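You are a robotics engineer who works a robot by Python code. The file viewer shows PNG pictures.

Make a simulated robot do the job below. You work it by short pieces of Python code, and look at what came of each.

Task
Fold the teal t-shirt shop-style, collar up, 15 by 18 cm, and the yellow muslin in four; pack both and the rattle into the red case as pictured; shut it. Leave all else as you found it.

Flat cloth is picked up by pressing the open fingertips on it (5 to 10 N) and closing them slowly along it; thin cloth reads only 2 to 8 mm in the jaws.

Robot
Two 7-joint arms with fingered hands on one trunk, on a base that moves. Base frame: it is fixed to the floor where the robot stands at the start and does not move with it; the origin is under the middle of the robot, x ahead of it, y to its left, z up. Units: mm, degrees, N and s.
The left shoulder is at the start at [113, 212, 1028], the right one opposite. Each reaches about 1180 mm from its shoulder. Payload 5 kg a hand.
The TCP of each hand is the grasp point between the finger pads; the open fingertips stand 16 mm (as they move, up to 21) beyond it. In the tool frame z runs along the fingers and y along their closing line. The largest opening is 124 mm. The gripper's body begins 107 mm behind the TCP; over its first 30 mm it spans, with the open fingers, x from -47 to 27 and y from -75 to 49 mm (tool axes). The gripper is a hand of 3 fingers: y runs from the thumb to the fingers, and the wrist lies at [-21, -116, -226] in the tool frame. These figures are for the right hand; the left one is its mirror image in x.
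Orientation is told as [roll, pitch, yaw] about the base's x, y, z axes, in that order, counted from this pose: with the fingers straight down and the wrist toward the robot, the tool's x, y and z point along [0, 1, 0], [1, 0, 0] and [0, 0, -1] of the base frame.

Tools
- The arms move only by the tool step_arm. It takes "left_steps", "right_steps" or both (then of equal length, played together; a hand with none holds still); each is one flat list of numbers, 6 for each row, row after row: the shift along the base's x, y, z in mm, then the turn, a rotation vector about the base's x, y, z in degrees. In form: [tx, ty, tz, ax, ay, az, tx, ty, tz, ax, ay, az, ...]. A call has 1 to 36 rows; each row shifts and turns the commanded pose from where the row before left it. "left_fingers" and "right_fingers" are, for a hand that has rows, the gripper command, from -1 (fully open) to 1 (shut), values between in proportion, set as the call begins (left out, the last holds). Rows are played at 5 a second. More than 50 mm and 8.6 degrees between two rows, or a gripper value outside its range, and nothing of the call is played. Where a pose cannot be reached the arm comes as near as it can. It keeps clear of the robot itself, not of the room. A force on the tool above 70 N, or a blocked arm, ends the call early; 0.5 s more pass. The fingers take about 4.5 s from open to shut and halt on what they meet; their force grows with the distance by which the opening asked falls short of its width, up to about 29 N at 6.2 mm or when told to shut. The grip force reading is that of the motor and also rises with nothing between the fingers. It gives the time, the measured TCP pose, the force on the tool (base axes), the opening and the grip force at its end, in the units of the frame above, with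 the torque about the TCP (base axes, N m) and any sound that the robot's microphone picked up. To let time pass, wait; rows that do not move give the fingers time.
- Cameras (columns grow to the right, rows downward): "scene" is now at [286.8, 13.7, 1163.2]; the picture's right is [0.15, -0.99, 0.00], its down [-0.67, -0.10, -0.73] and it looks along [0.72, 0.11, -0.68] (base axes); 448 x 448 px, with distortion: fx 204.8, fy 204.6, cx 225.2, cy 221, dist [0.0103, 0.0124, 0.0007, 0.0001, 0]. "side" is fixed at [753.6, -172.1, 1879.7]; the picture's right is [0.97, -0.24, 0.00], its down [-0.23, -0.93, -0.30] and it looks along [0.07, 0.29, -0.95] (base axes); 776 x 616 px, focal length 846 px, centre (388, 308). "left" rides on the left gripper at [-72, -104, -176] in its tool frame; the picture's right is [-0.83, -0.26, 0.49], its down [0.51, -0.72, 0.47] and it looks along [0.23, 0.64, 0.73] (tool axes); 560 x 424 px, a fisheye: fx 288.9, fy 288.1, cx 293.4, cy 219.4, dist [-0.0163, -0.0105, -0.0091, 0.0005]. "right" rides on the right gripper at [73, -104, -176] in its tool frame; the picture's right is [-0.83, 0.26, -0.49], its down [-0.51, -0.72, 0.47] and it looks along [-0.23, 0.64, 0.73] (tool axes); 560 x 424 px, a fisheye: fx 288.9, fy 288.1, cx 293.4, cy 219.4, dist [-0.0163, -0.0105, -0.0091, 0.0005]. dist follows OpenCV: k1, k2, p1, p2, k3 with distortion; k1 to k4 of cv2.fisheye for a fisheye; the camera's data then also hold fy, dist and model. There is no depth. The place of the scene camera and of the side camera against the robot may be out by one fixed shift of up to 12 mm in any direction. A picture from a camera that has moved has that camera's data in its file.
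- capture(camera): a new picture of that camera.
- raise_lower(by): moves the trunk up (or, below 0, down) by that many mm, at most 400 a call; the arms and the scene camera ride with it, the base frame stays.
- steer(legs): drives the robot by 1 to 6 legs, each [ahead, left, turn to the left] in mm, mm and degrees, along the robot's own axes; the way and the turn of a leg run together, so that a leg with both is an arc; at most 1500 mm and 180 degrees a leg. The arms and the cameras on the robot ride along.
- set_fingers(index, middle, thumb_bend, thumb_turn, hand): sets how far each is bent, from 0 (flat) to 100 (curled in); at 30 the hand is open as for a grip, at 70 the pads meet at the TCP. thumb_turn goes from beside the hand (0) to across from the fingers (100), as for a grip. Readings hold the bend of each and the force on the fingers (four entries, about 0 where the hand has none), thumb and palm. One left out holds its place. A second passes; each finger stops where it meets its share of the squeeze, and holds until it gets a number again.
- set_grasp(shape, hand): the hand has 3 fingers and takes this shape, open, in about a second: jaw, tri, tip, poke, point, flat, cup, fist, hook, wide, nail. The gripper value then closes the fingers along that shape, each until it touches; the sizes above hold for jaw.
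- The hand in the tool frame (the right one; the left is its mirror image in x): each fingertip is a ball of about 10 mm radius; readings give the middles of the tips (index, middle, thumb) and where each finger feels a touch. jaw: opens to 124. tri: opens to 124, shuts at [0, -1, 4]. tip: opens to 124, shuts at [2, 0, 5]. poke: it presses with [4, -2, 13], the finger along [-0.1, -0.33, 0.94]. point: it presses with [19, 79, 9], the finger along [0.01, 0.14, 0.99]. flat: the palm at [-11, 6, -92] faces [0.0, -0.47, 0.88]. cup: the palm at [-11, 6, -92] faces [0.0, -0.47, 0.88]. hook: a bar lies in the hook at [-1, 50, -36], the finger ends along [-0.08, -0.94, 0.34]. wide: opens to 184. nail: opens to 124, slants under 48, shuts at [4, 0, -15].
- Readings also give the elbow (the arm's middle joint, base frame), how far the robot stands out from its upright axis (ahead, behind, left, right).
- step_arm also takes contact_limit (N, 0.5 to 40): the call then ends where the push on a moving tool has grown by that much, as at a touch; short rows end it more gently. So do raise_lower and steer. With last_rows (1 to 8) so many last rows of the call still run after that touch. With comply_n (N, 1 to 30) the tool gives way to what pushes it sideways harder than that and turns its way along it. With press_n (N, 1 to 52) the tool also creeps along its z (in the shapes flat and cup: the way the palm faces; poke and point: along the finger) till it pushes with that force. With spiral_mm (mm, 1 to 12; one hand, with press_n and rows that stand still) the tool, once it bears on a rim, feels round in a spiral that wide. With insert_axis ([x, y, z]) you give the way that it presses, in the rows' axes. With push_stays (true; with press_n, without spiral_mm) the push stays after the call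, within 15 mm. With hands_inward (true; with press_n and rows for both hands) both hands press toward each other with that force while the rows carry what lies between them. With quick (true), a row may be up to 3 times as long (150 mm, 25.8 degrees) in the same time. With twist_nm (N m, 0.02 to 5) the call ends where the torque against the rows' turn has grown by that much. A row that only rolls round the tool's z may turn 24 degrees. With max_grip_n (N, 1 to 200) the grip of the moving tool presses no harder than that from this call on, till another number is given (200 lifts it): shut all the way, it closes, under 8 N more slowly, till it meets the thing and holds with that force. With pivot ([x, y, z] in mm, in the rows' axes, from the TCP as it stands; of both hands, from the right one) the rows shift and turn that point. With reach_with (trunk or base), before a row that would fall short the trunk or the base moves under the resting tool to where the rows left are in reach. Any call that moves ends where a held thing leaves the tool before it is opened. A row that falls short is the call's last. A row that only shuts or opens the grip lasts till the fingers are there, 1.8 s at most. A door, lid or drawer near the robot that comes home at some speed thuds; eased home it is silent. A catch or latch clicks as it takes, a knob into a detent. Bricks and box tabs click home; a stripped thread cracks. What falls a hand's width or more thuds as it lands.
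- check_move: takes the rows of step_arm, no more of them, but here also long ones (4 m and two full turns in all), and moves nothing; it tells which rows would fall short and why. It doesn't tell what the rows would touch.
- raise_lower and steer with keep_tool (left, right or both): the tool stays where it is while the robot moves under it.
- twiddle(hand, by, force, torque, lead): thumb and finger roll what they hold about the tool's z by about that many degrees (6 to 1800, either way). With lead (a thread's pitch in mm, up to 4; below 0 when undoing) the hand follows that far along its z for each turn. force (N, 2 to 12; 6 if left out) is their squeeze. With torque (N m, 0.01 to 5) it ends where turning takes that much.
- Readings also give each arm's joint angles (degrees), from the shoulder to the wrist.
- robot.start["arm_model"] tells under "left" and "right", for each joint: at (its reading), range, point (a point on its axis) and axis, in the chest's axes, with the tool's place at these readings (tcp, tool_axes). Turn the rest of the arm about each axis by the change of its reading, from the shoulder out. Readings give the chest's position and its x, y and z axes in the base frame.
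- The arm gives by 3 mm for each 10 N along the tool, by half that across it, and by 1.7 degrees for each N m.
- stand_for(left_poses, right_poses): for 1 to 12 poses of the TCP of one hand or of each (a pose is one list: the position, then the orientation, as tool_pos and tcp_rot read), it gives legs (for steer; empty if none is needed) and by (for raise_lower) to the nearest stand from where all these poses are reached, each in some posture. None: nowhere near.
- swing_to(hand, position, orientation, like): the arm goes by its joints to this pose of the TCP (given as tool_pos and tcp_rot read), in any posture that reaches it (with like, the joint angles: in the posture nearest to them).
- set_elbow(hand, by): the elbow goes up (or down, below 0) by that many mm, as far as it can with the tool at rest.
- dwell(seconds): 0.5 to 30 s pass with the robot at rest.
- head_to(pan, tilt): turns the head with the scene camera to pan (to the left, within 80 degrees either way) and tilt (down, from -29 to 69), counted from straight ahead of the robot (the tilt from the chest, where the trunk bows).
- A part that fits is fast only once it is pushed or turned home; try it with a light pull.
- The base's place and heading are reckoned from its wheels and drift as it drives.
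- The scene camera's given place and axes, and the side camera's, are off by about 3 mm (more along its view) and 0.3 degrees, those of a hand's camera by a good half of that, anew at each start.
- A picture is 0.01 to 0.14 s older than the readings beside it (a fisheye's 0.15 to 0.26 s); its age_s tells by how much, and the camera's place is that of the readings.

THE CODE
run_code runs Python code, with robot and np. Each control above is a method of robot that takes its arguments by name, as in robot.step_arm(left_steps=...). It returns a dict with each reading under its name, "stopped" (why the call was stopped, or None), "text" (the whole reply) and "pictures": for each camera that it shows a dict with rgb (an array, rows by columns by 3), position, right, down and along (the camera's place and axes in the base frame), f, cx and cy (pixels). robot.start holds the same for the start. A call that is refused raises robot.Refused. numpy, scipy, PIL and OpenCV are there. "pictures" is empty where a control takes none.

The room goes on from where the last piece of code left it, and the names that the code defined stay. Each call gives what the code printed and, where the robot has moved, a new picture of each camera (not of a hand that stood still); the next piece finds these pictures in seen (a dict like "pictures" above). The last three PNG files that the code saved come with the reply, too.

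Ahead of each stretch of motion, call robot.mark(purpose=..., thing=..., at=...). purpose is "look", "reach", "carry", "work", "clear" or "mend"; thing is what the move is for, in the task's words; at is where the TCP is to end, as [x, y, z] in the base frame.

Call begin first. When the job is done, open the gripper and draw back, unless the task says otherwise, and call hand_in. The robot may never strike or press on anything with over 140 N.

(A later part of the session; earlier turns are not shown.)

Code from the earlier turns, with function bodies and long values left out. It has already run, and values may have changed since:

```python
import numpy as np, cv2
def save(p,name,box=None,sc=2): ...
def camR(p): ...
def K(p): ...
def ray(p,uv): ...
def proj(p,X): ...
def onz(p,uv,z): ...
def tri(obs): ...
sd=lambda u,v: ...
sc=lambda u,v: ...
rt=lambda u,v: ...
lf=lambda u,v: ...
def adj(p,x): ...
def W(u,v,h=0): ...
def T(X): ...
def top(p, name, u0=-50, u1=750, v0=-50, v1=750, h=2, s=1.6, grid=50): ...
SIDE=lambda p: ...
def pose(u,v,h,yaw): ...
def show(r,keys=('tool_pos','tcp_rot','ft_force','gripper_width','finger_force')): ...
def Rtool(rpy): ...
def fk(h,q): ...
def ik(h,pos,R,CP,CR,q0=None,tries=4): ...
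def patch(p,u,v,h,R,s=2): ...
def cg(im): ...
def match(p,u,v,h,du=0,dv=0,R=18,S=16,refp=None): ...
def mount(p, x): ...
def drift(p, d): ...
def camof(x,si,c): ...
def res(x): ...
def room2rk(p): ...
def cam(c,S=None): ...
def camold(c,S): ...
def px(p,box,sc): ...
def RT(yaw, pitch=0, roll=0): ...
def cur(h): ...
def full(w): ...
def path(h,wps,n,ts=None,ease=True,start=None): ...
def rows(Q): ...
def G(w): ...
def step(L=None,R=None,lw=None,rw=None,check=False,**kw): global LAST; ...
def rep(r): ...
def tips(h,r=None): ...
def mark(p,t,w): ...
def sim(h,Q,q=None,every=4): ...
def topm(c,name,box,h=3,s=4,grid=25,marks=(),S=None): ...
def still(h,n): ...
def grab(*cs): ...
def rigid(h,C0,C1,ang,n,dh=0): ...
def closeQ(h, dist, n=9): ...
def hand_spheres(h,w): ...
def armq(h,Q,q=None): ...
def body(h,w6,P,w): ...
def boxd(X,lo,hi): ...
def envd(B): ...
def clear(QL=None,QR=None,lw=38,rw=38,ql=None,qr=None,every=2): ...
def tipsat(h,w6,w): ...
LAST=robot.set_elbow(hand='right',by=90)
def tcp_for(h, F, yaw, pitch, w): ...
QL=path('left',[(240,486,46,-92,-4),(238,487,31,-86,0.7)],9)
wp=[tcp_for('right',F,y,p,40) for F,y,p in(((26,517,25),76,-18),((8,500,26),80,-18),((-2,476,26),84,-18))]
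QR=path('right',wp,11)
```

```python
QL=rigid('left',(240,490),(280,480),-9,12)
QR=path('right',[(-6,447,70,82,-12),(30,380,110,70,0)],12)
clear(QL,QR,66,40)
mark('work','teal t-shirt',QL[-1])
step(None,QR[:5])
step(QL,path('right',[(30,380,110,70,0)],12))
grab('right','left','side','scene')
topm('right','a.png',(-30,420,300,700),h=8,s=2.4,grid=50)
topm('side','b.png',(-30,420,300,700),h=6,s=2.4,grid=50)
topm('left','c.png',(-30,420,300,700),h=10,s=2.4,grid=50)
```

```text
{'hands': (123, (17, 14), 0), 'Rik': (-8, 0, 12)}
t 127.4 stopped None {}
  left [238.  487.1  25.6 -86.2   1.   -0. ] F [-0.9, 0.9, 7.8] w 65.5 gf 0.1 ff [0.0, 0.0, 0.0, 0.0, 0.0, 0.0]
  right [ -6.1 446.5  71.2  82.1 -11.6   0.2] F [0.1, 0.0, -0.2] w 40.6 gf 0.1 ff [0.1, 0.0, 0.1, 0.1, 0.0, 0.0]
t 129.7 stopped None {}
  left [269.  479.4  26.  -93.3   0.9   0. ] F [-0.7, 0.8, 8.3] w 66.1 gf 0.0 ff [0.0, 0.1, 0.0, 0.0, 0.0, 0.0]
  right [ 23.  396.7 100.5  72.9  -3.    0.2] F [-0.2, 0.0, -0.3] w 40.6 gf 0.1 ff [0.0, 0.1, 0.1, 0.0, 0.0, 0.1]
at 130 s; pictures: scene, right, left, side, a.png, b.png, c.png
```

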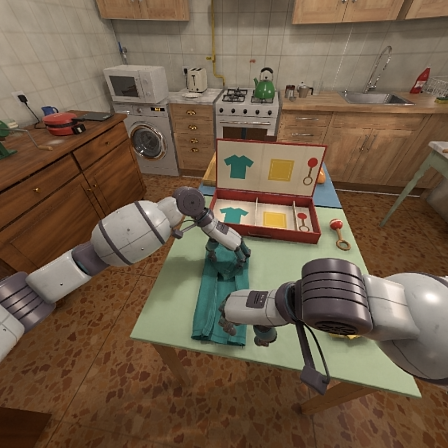

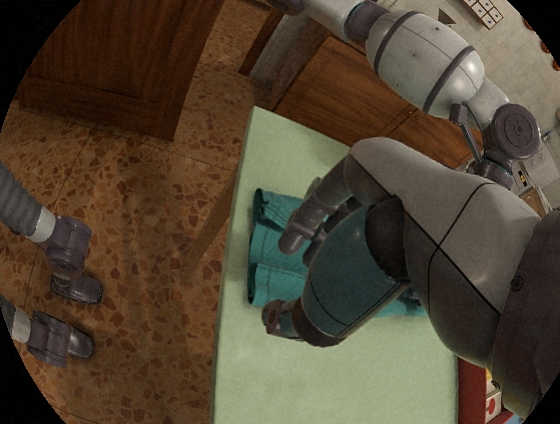

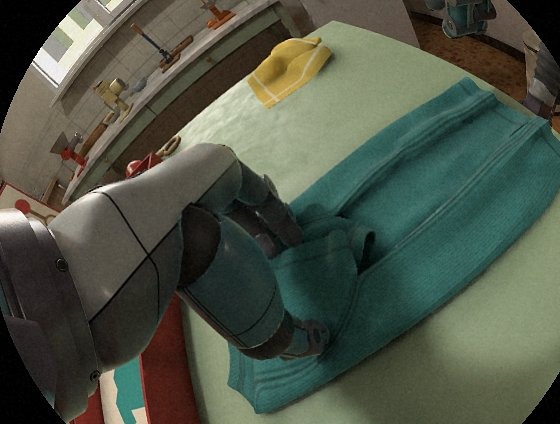

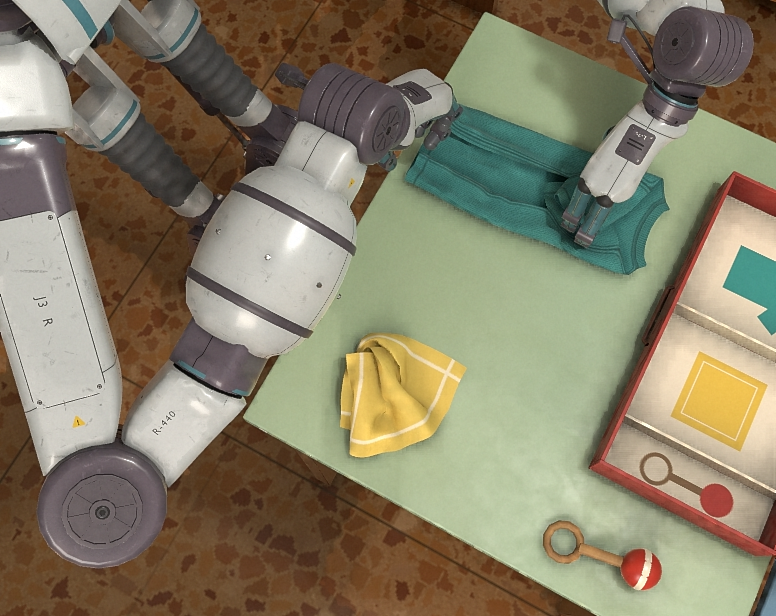

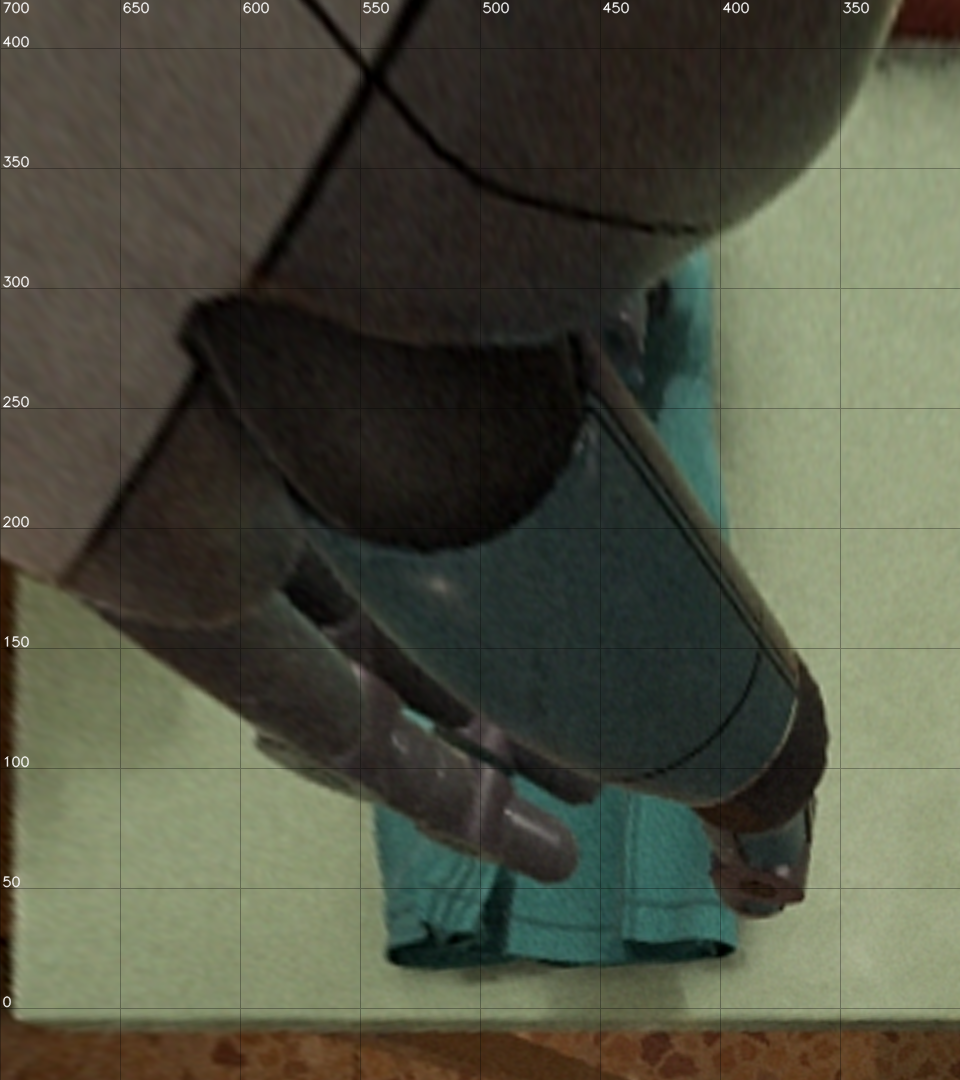

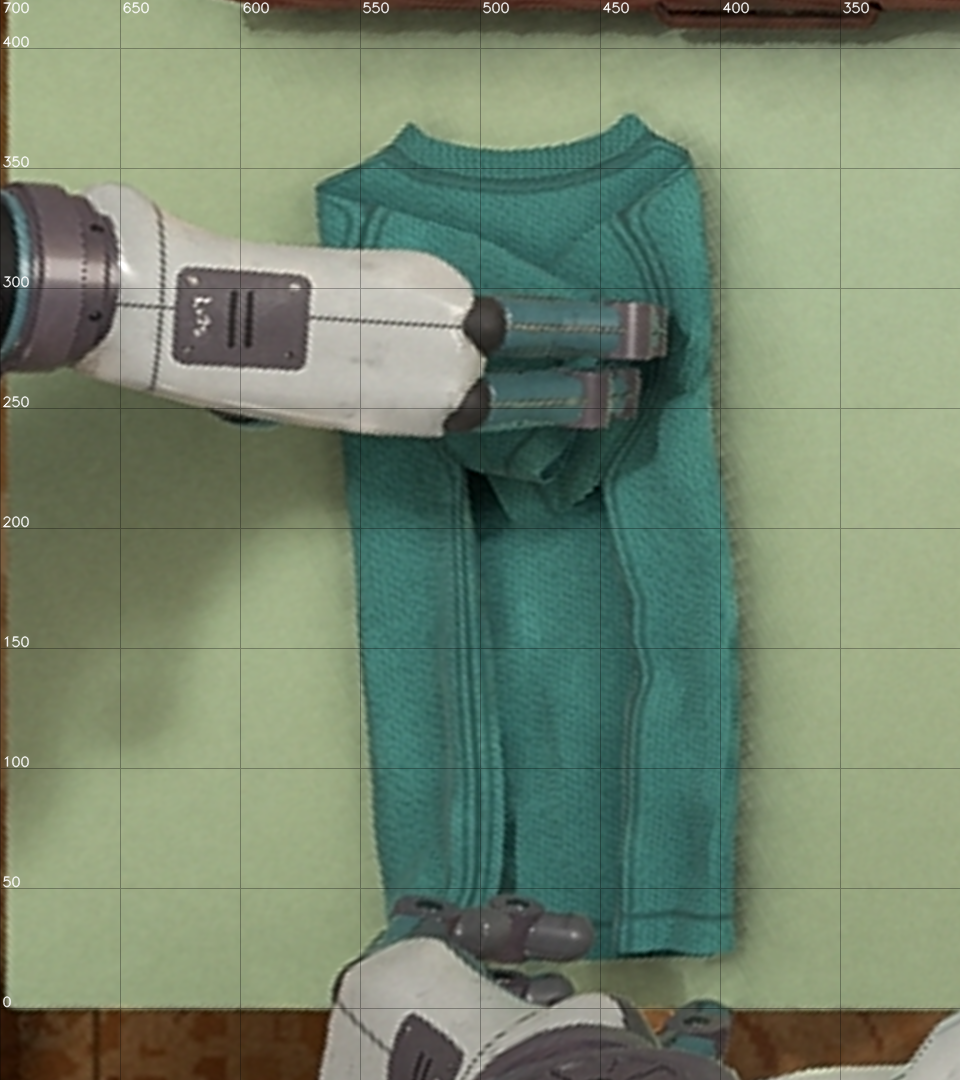

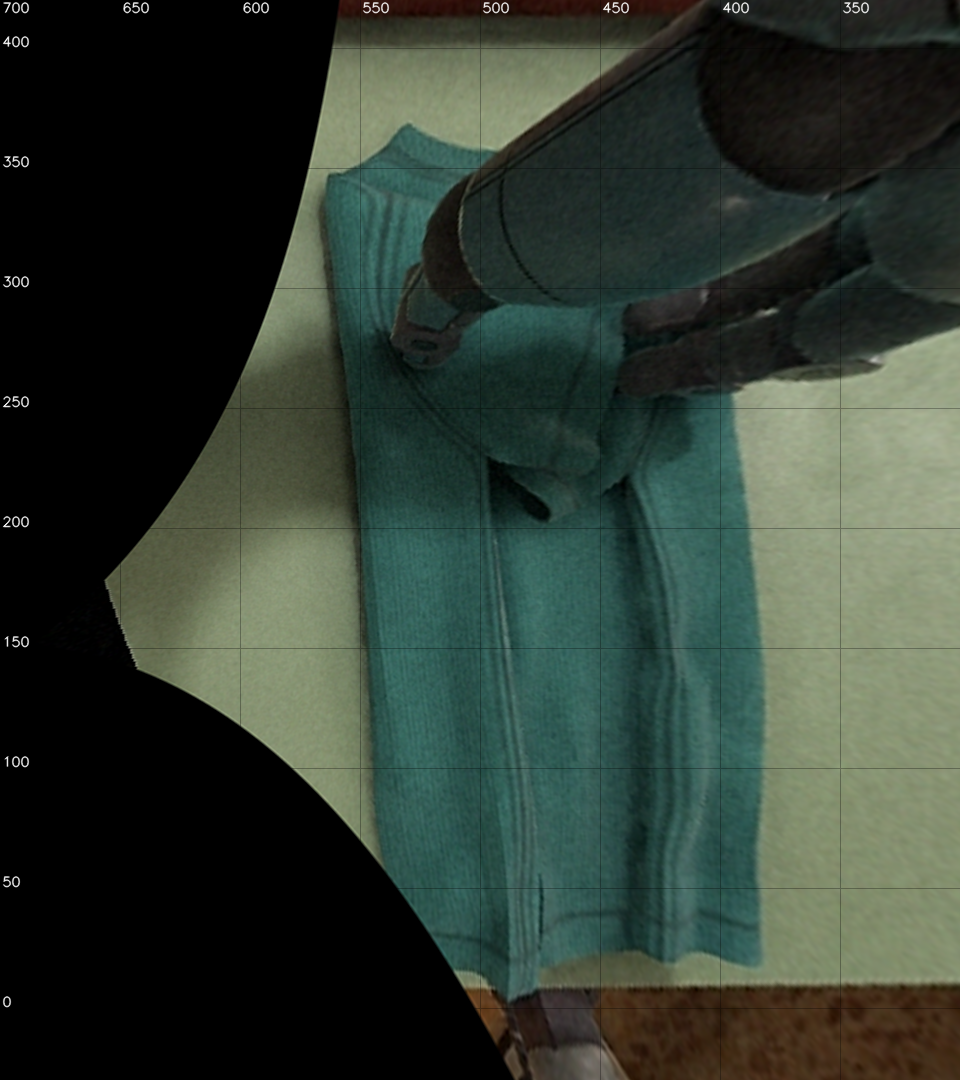

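```python
print(LAST['text'][:300]); print([l for l in LAST['text'].split('\n') if 'short' in l or 'row' in l])
QL=path('left',[(268,484,62,-93,1),(250,640,120,-90,0),(235,700,130,-90,0)],20,ts=[.18,.65,1])
QR=path('right',[(110,400,105,50,0),(255,450,75,18,0),(314,484,46,5,0)],20,ts=[.35,.75,1])
ql,qr=clear(QL,QR,66,56); step(QL,QR,check=True)
Qf=path('right',[(307,486,30,5,0),(290,484,60,5,6),(250,481,90,5,18),(205,477,99,5,32),(165,474,86,5,45),(131,471,62,5,55)],24,start=(287,482,22,5,0))
clear(np.array([QL[-1]]*len(Qf)),Qf,66,0,ql=ql,qr=qr)
print(robot.check_move(right_steps=rows(np.r_[QR[::4],Qf[::2]]))['text'])
```

```text
time: 129.7
left_tool_pos: [1134.3, 225.1, 818.2]
left_tcp_rot: [0.0, -0.9, -136.8]
left_ft_force: [-0.7, 0.8, 8.3]
left_moment: [-0.06, 0.01, 0.03]
left_gripper_width: 66.1
left_finger_force: 0.0
left_shape: jaw
left_bend: [49.0, 49.0, 48.0, 100.0]
left_finger forces: [0.0, 0.1, 0.0, 0.0, 0.0, 0.0]
['right hand out of reach, approached as far as the arm can: row 9 (row 9: joint 4 at its end (1 is at the shoulder); short by 4.0 mm and 1.0 degrees)']
{'hands': (51, (2, 2), 10), 'Rwalls': (36, 6, 20)}
left_steps 20 29.1 0.6
right_steps 20 27.7 5.6
every row is in reach
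{'hands': (56, (2, 17), 2), 'Rtable': (41, 24, 24), 'Rwalls': (51, 7, 2)}
every row is in reach
right fingertips at the last pose, as now bent (base frame): [[1050.0, 307.0, 875.0], [1035.0, 288.0, 875.0], [1017.0, 323.0, 826.0]]
at 130 s; pictures: scene, side
```

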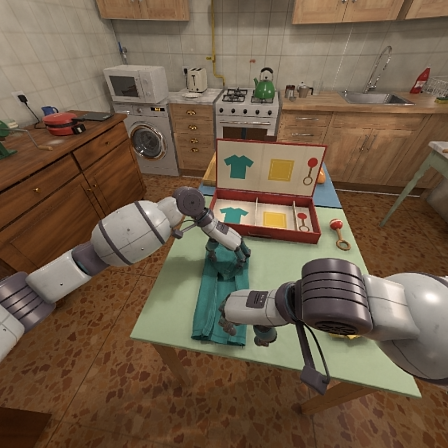

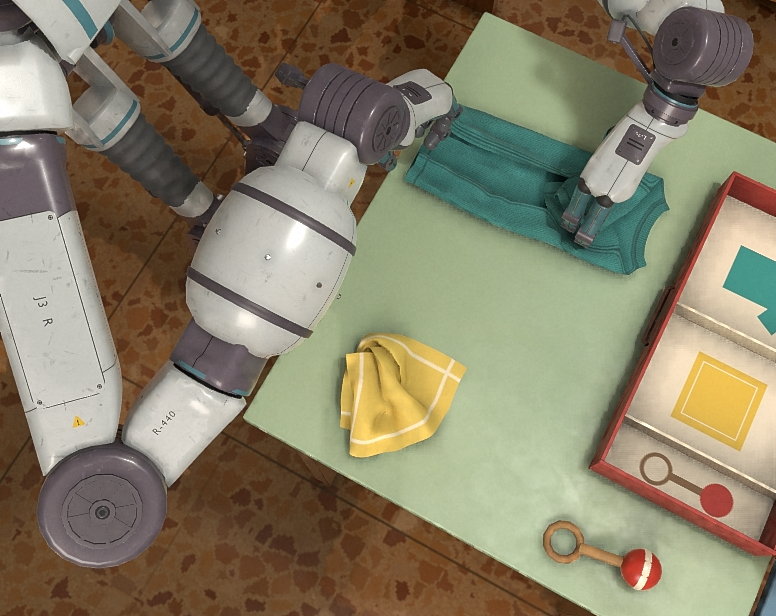

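```python
mark('reach','teal t-shirt',(314,484,23))
step(QL,QR,rw=56); print(T(LAST['right_elbow']))
grab('right','left','side','scene')
topm('right','a.png',(200,420,370,600),h=8,s=4.4,marks=tips('right'))
topm('left','c.png',(-30,420,300,700),h=10,s=2.4,grid=50,marks=tips('right'))
for q,P,e in armq('right',Qf[::4]): print(P[3],P[5],q.round())
```

```text
t 134.0 stopped None {}
  left [235.3 700.3 126.1 -90.4   0.1   0.1] F [-0.6, -0.1, -0.3] w 66.6 gf 0.1 ff [0.1, 0.0, 0.0, 0.1, 0.1, 0.0]
  right [314.6 484.3  45.1   5.   -0.    0.2] F [0.0, 0.0, -0.4] w 55.3 gf 0.1 ff [0.0, 0.1, 0.0, 0.0, 0.0, 0.0]
[ 55.3  46.1 169.6]
[ 40.8  38.1 155.7] [173.6 450.7 247.6] [ 72.  22. -68. 111.  18. -91.  66.]
[ 50.3  43.  164.3] [183.8 453.7 263.6] [ 74.  22. -67. 110.  18. -91.  65.]
[ 40.1  26.6 160.7] [117.  447.6 275.3] [ 73.  24. -70. 119.   8. -93.  69.]
[ 26.5   8.9 155.5] [ 35.3 440.8 254.4] [ 72.  26. -77. 128.  -9. -96.  75.]
[  1.3  -1.6 136.4] [-38.6 434.5 204. ] [ 68.  28. -87. 132. -30. -97.  79.]
[-22.3  -7.  118.9] [-89.1 430.4 142.7] [ 65.  28. -95. 130. -49. -97.  84.]
[-37.7  -7.9 107.4] [-117.3  427.9   96.5] [  63.   28. -100.  127.  -60.  -98.   87.]
at 134 s; pictures: scene, right, left, side, a.png, c.png
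```

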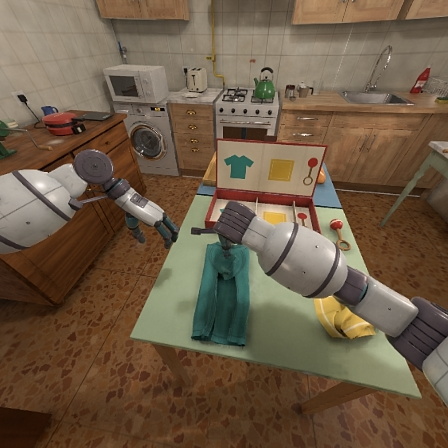

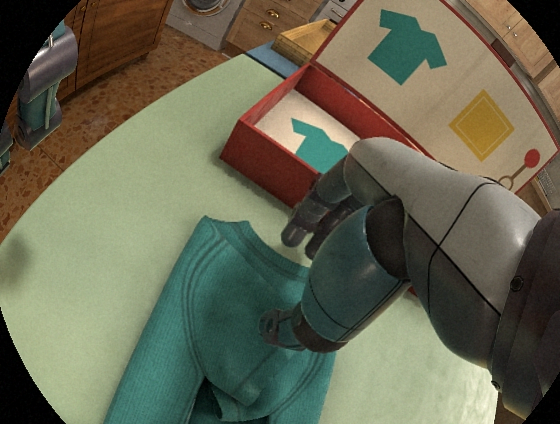

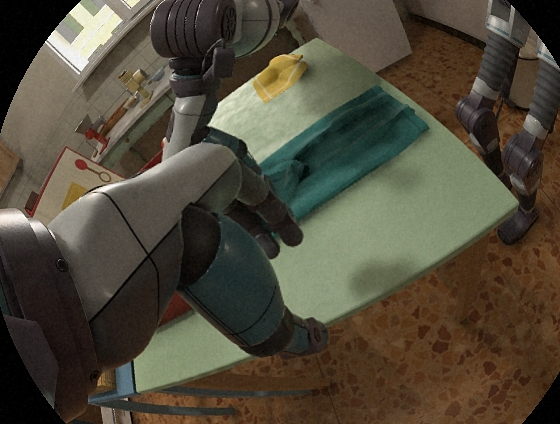

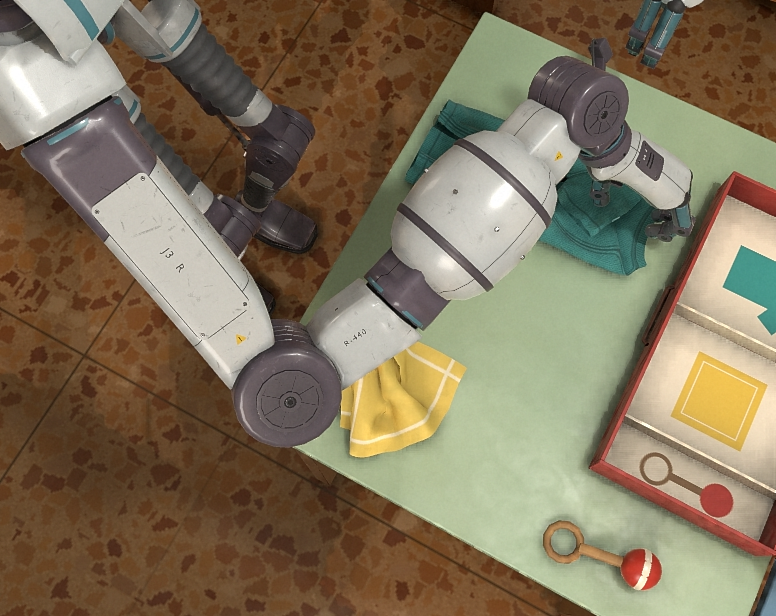

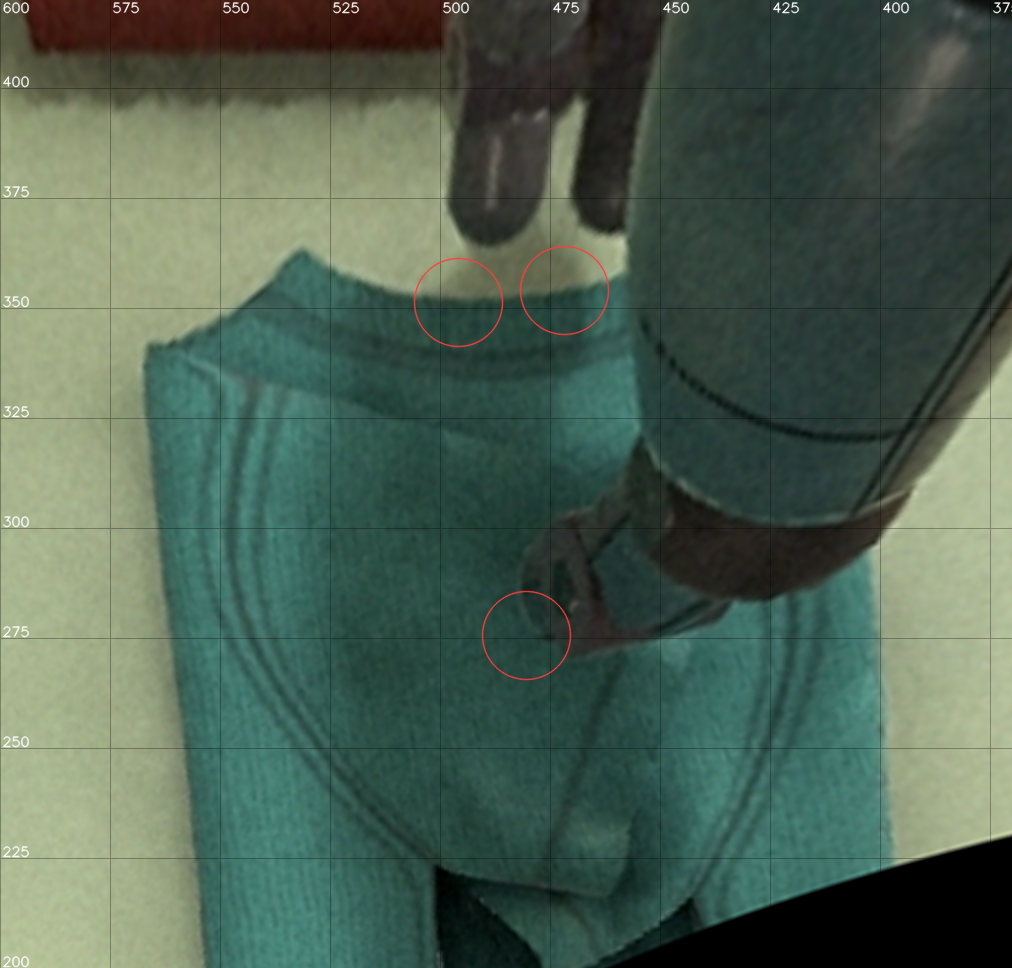

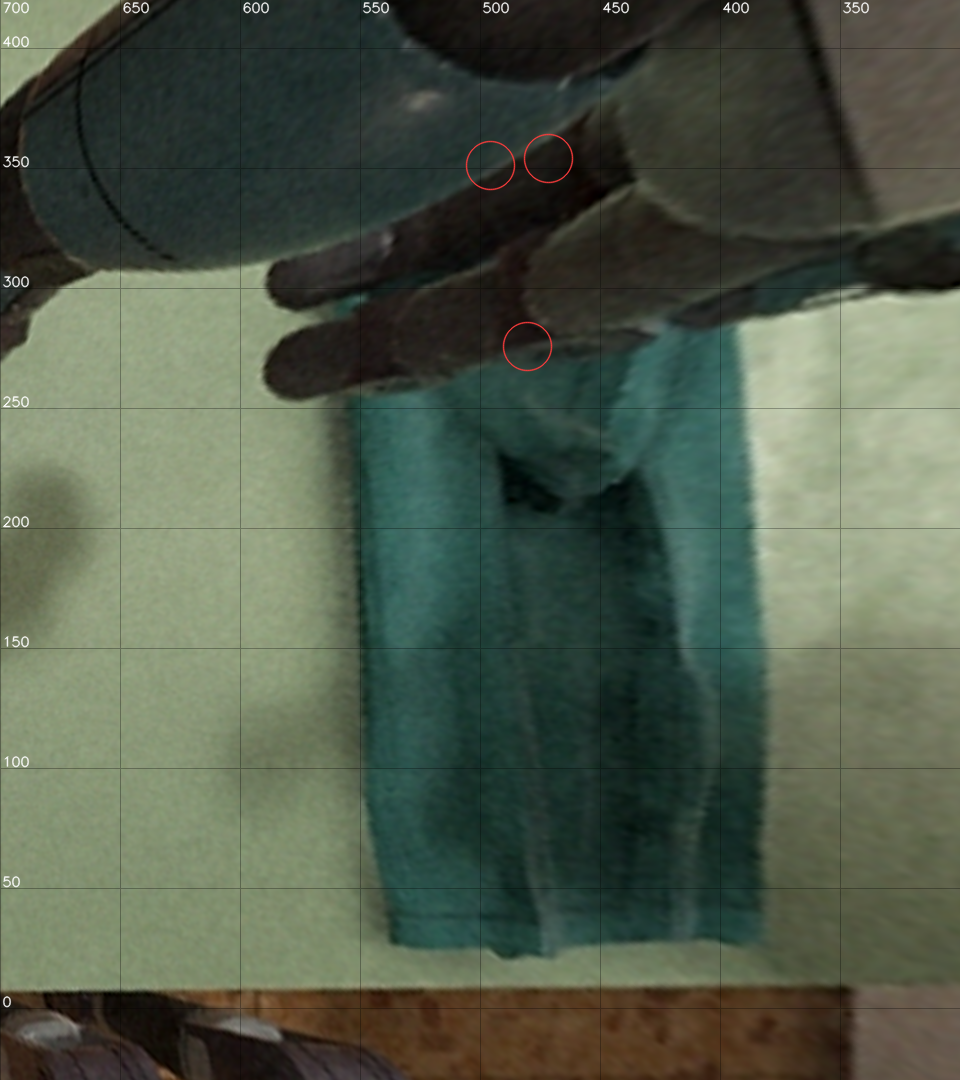

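```python
step(None,path('right',[(311,484,27,5,0)],5),rw=52)
r=step(None,still('right',6),press_n=7); print(tips('right'),r['right_moment'])
r=step(None,closeQ('right',-18,11),rw=0,press_n=7,max_grip_n=14); print(r['right_fingertips'])
mark('work','teal t-shirt',(131,471,62))
c=cur('right')
QR=path('right',[(308,485,34,5,1),(300,484,62,5,6),(262,481,90,5,17),(222,478,99,5,28)],14)
r=step(None,QR); print(r['right_fingertips'])
grab('right','left','side','scene')
topm('side','b.png',(-30,420,300,700),h=6,s=2.4,grid=50)
save(seen['left'],'a.png',(200,30,460,250),4.4)
```

```text
t 135.4 stopped None {}
  left [235.3 700.  126.2 -90.4   0.1  -0. ] F [-0.4, -0.2, -0.3] w 66.6 gf 0.2 ff [0.1, 0.0, 0.0, 0.0, 0.1, 0.0]
  right [311.4 483.9  27.4   5.    0.2  -0.3] F [-0.2, -0.1, -0.1] w 53.0 gf 0.1 ff [0.0, 0.1, 0.0, 0.0, 0.0, 0.1]
t 136.9 stopped None {}
  left [234.9 700.  126.1 -90.4   0.1   0.1] F [-0.7, -0.2, -0.3] w 66.6 gf 0.0 ff [0.0, 0.0, 0.0, 0.0, 0.1, 0.1]
  right [311.6 484.4  22.7   5.   -0.3  -0.2] F [0.1, 0.3, 6.2] w 51.7 gf 0.2 ff [0.0, 0.1, 0.1, 0.0, 0.0, 0.0]
[[346.2 495.1  17.7]
 [348.5 471.5  17.4]
 [275.9 481.   19.3]] [0.15, 0.15, -0.01]
t 139.6 stopped None {}
  left [234.7 699.9 126.7 -90.4   0.1   0.1] F [-0.5, -0.1, -0.4] w 66.6 gf 0.1 ff [0.1, 0.0, 0.0, 0.0, 0.0, 0.0]
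  right [292.5 482.4  22.7   5.   -0.1  -0.2] F [-1.2, 1.1, 7.3] w 0.0 gf 14.3 ff [0.0, 0.1, 0.1, 0.1, 0.0, 0.0]
[[7.7, 5.8, 4.7], [-14.8, 3.0, 4.9], [-0.4, -14.9, 4.0]]
t 143.1 stopped None {}
  left [235.4 700.1 126.  -90.4   0.1  -0. ] F [-0.1, -0.1, -0.1] w 66.6 gf 0.1 ff [0.1, 0.0, 0.0, 0.0, 0.0, 0.1]
  right [222.7 478.3  95.9   5.   28.   -0.1] F [-0.2, -0.3, 0.1] w 0.0 gf 14.1 ff [0.0, 0.1, 0.0, 0.0, 0.1, 0.0]
[[9.2, 5.7, 5.1], [-14.7, 2.5, 4.8], [-0.4, -13.3, 4.4]]
at 144 s; pictures: scene, right, side, b.png, a.png
```

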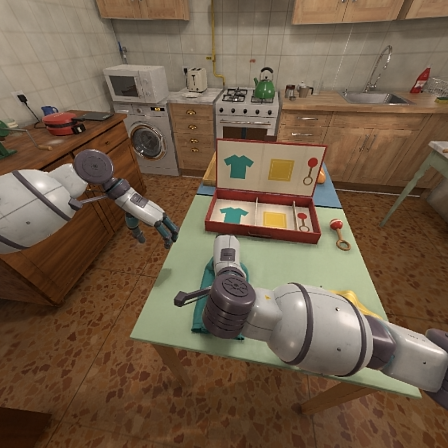

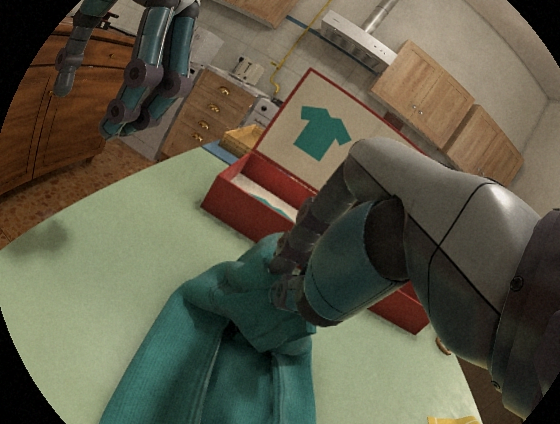

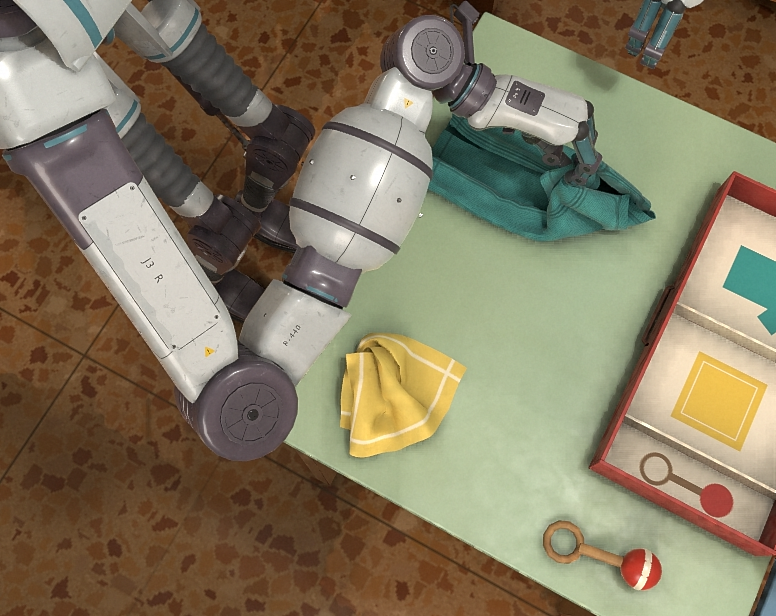

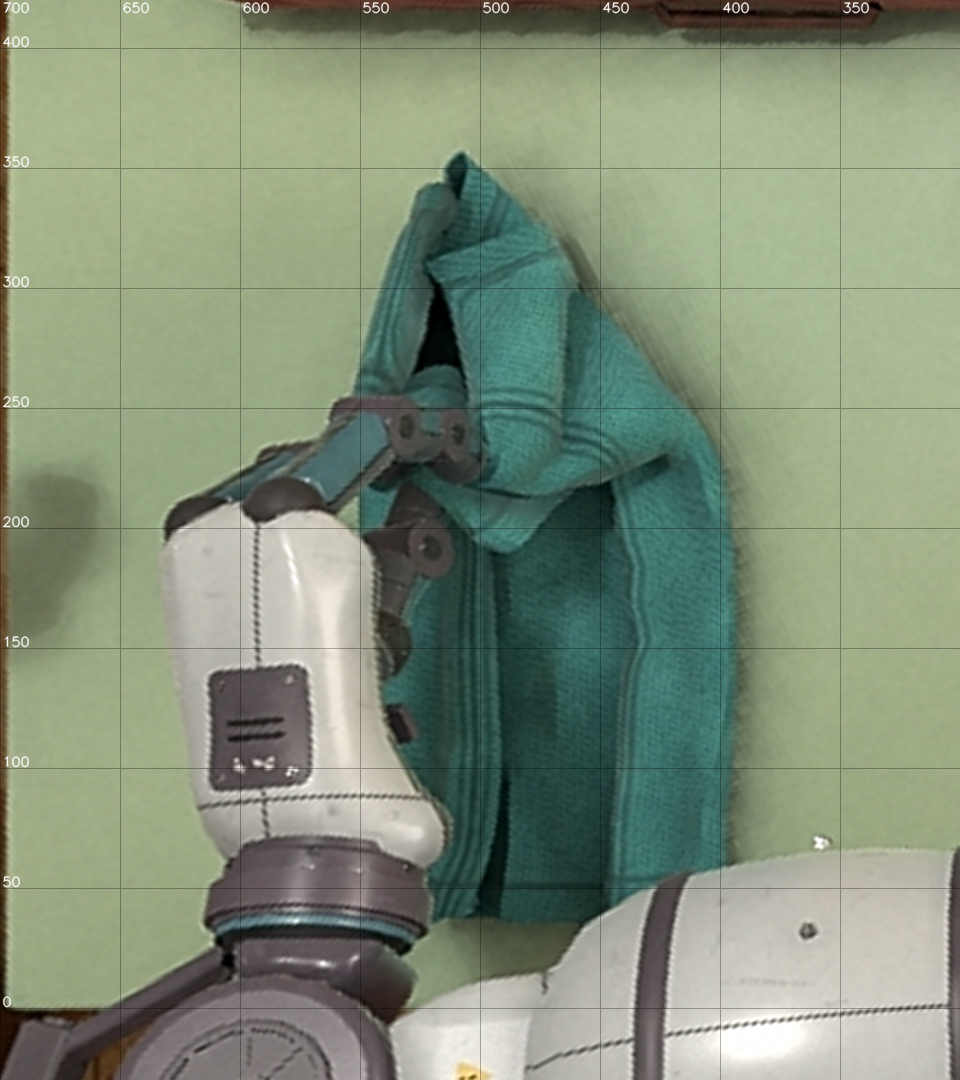

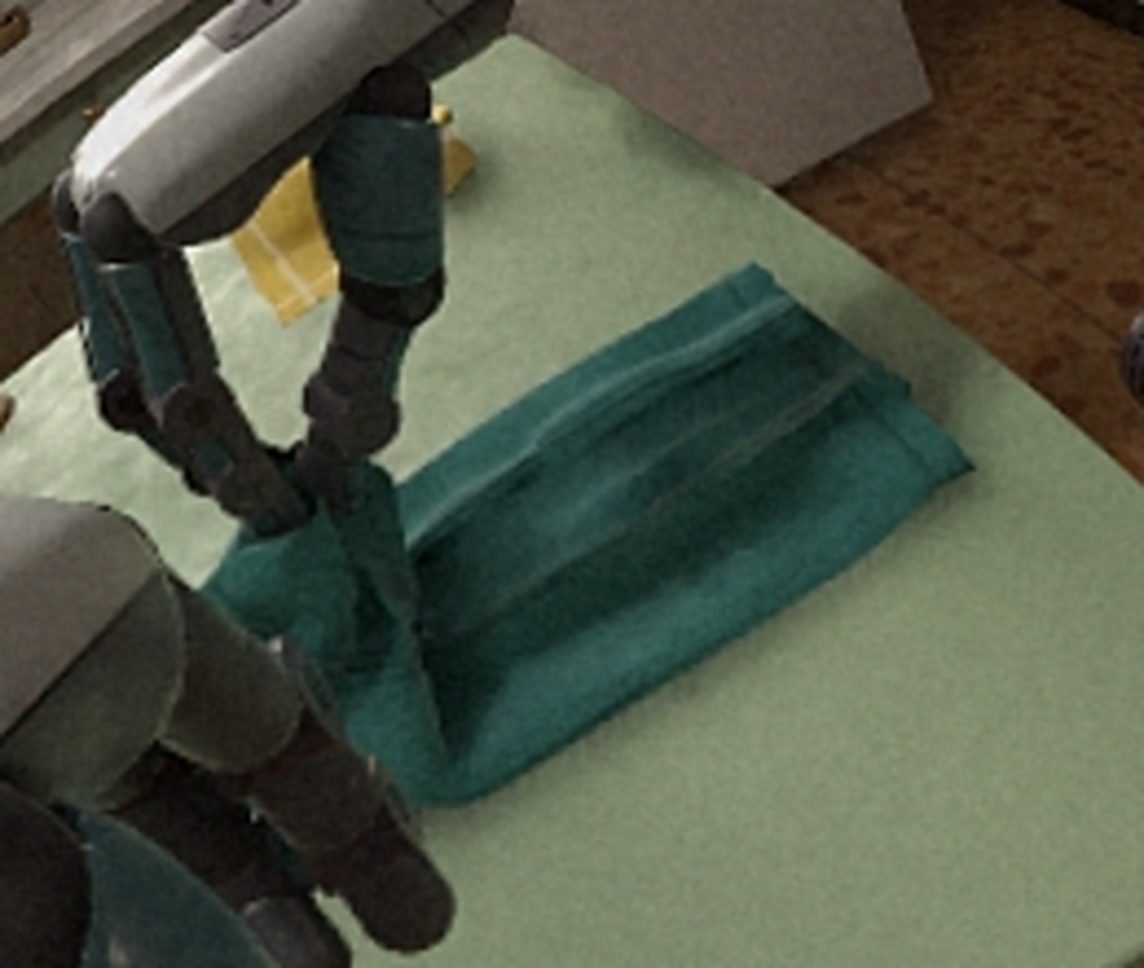

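```python
save(seen['side'],'a.png',(520,130,670,260),8)
save(seen['right'],'b.png',(150,210,340,400),6)
save(seen['left'],'c.png',(225,110,345,230),9)
```

```text
at 144 s; pictures: a.png, b.png, c.png
```

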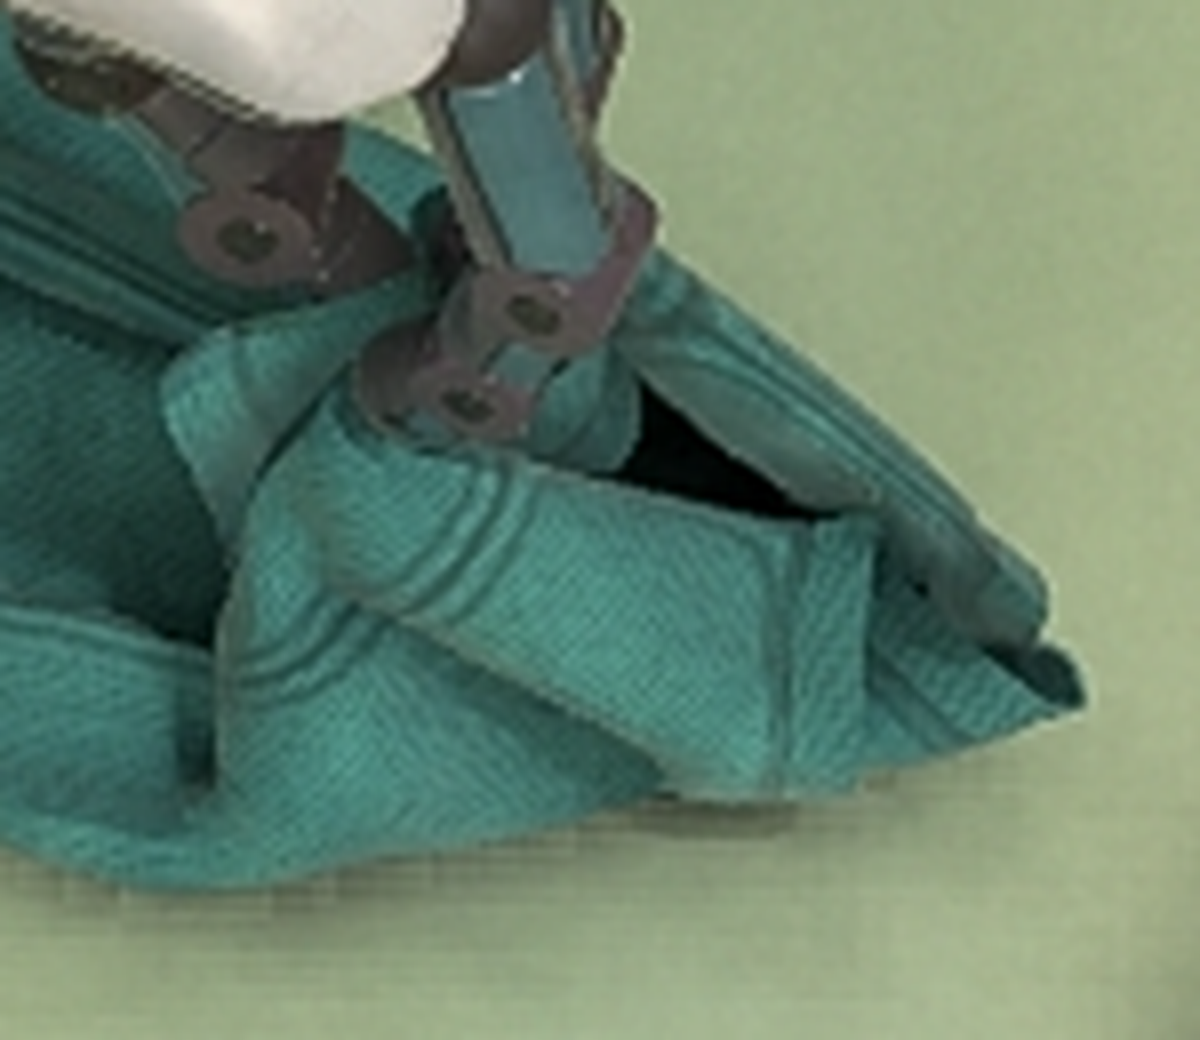

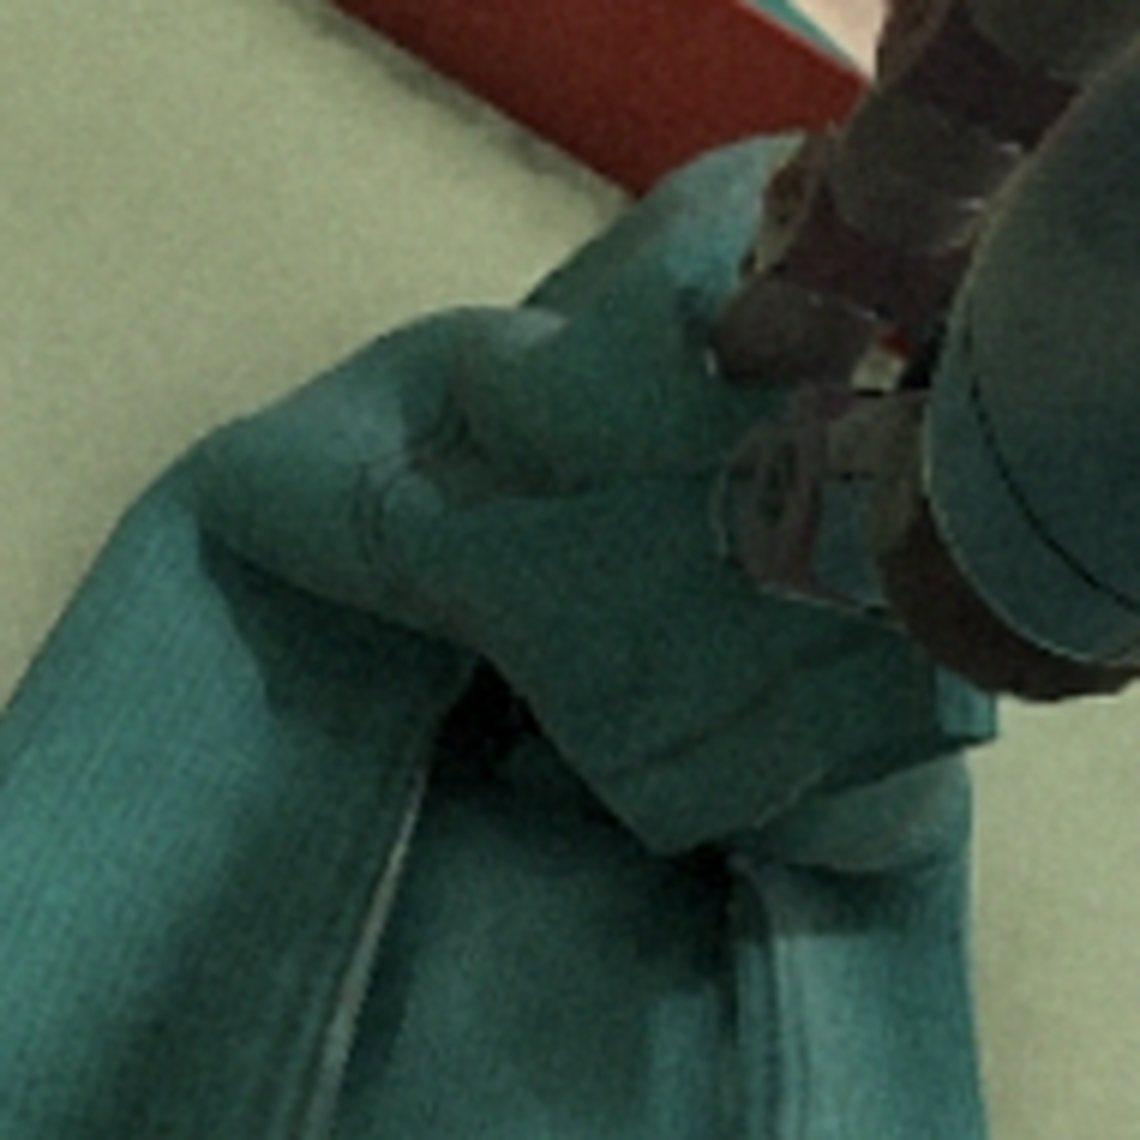

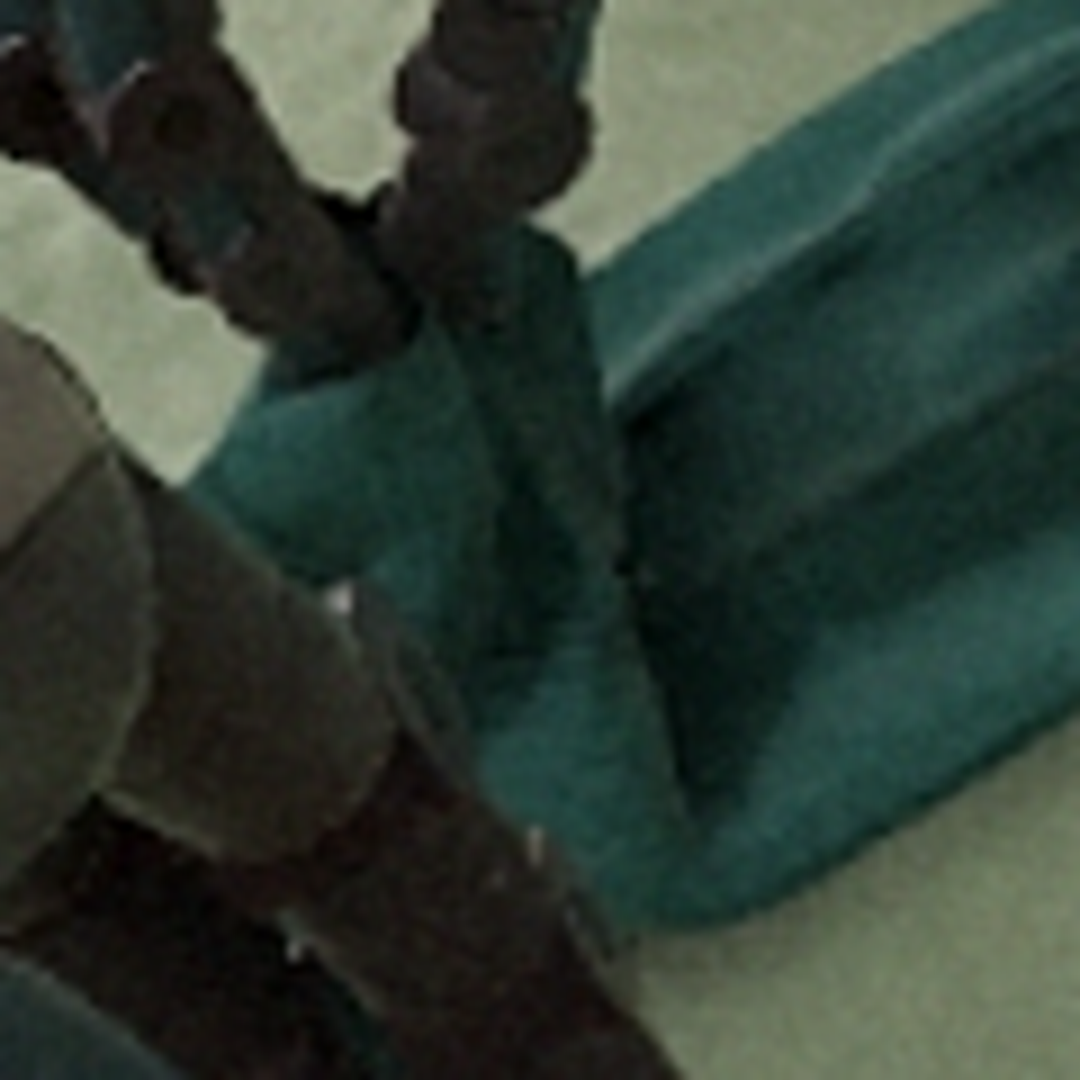

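```python
mark('mend','teal t-shirt',(308,485,32))
QR=path('right',[(262,481,88,5,17),(298,484,60,5,6),(308,485,32,5,0)],16)
r=step(None,QR)
grab('right','left','side','scene')
save(seen['side'],'a.png',(520,130,690,290),7)
topm('right','b.png',(150,420,350,620),h=8,s=4,marks=tips('right'))
```

```text
t 147.5 stopped None {}
  left [235.5 700.  126.  -90.4   0.1  -0. ] F [-0.2, -0.3, -0.5] w 66.6 gf 0.0 ff [0.0, 0.1, 0.0, 0.1, 0.1, 0.0]
  right [308.1 484.3  31.5   4.8   0.2   0. ] F [-0.2, -0.1, 0.0] w 0.0 gf 14.4 ff [0.0, 0.1, 0.0, 0.0, 0.1, 0.0]
at 148 s; pictures: scene, right, side, a.png, b.png
```

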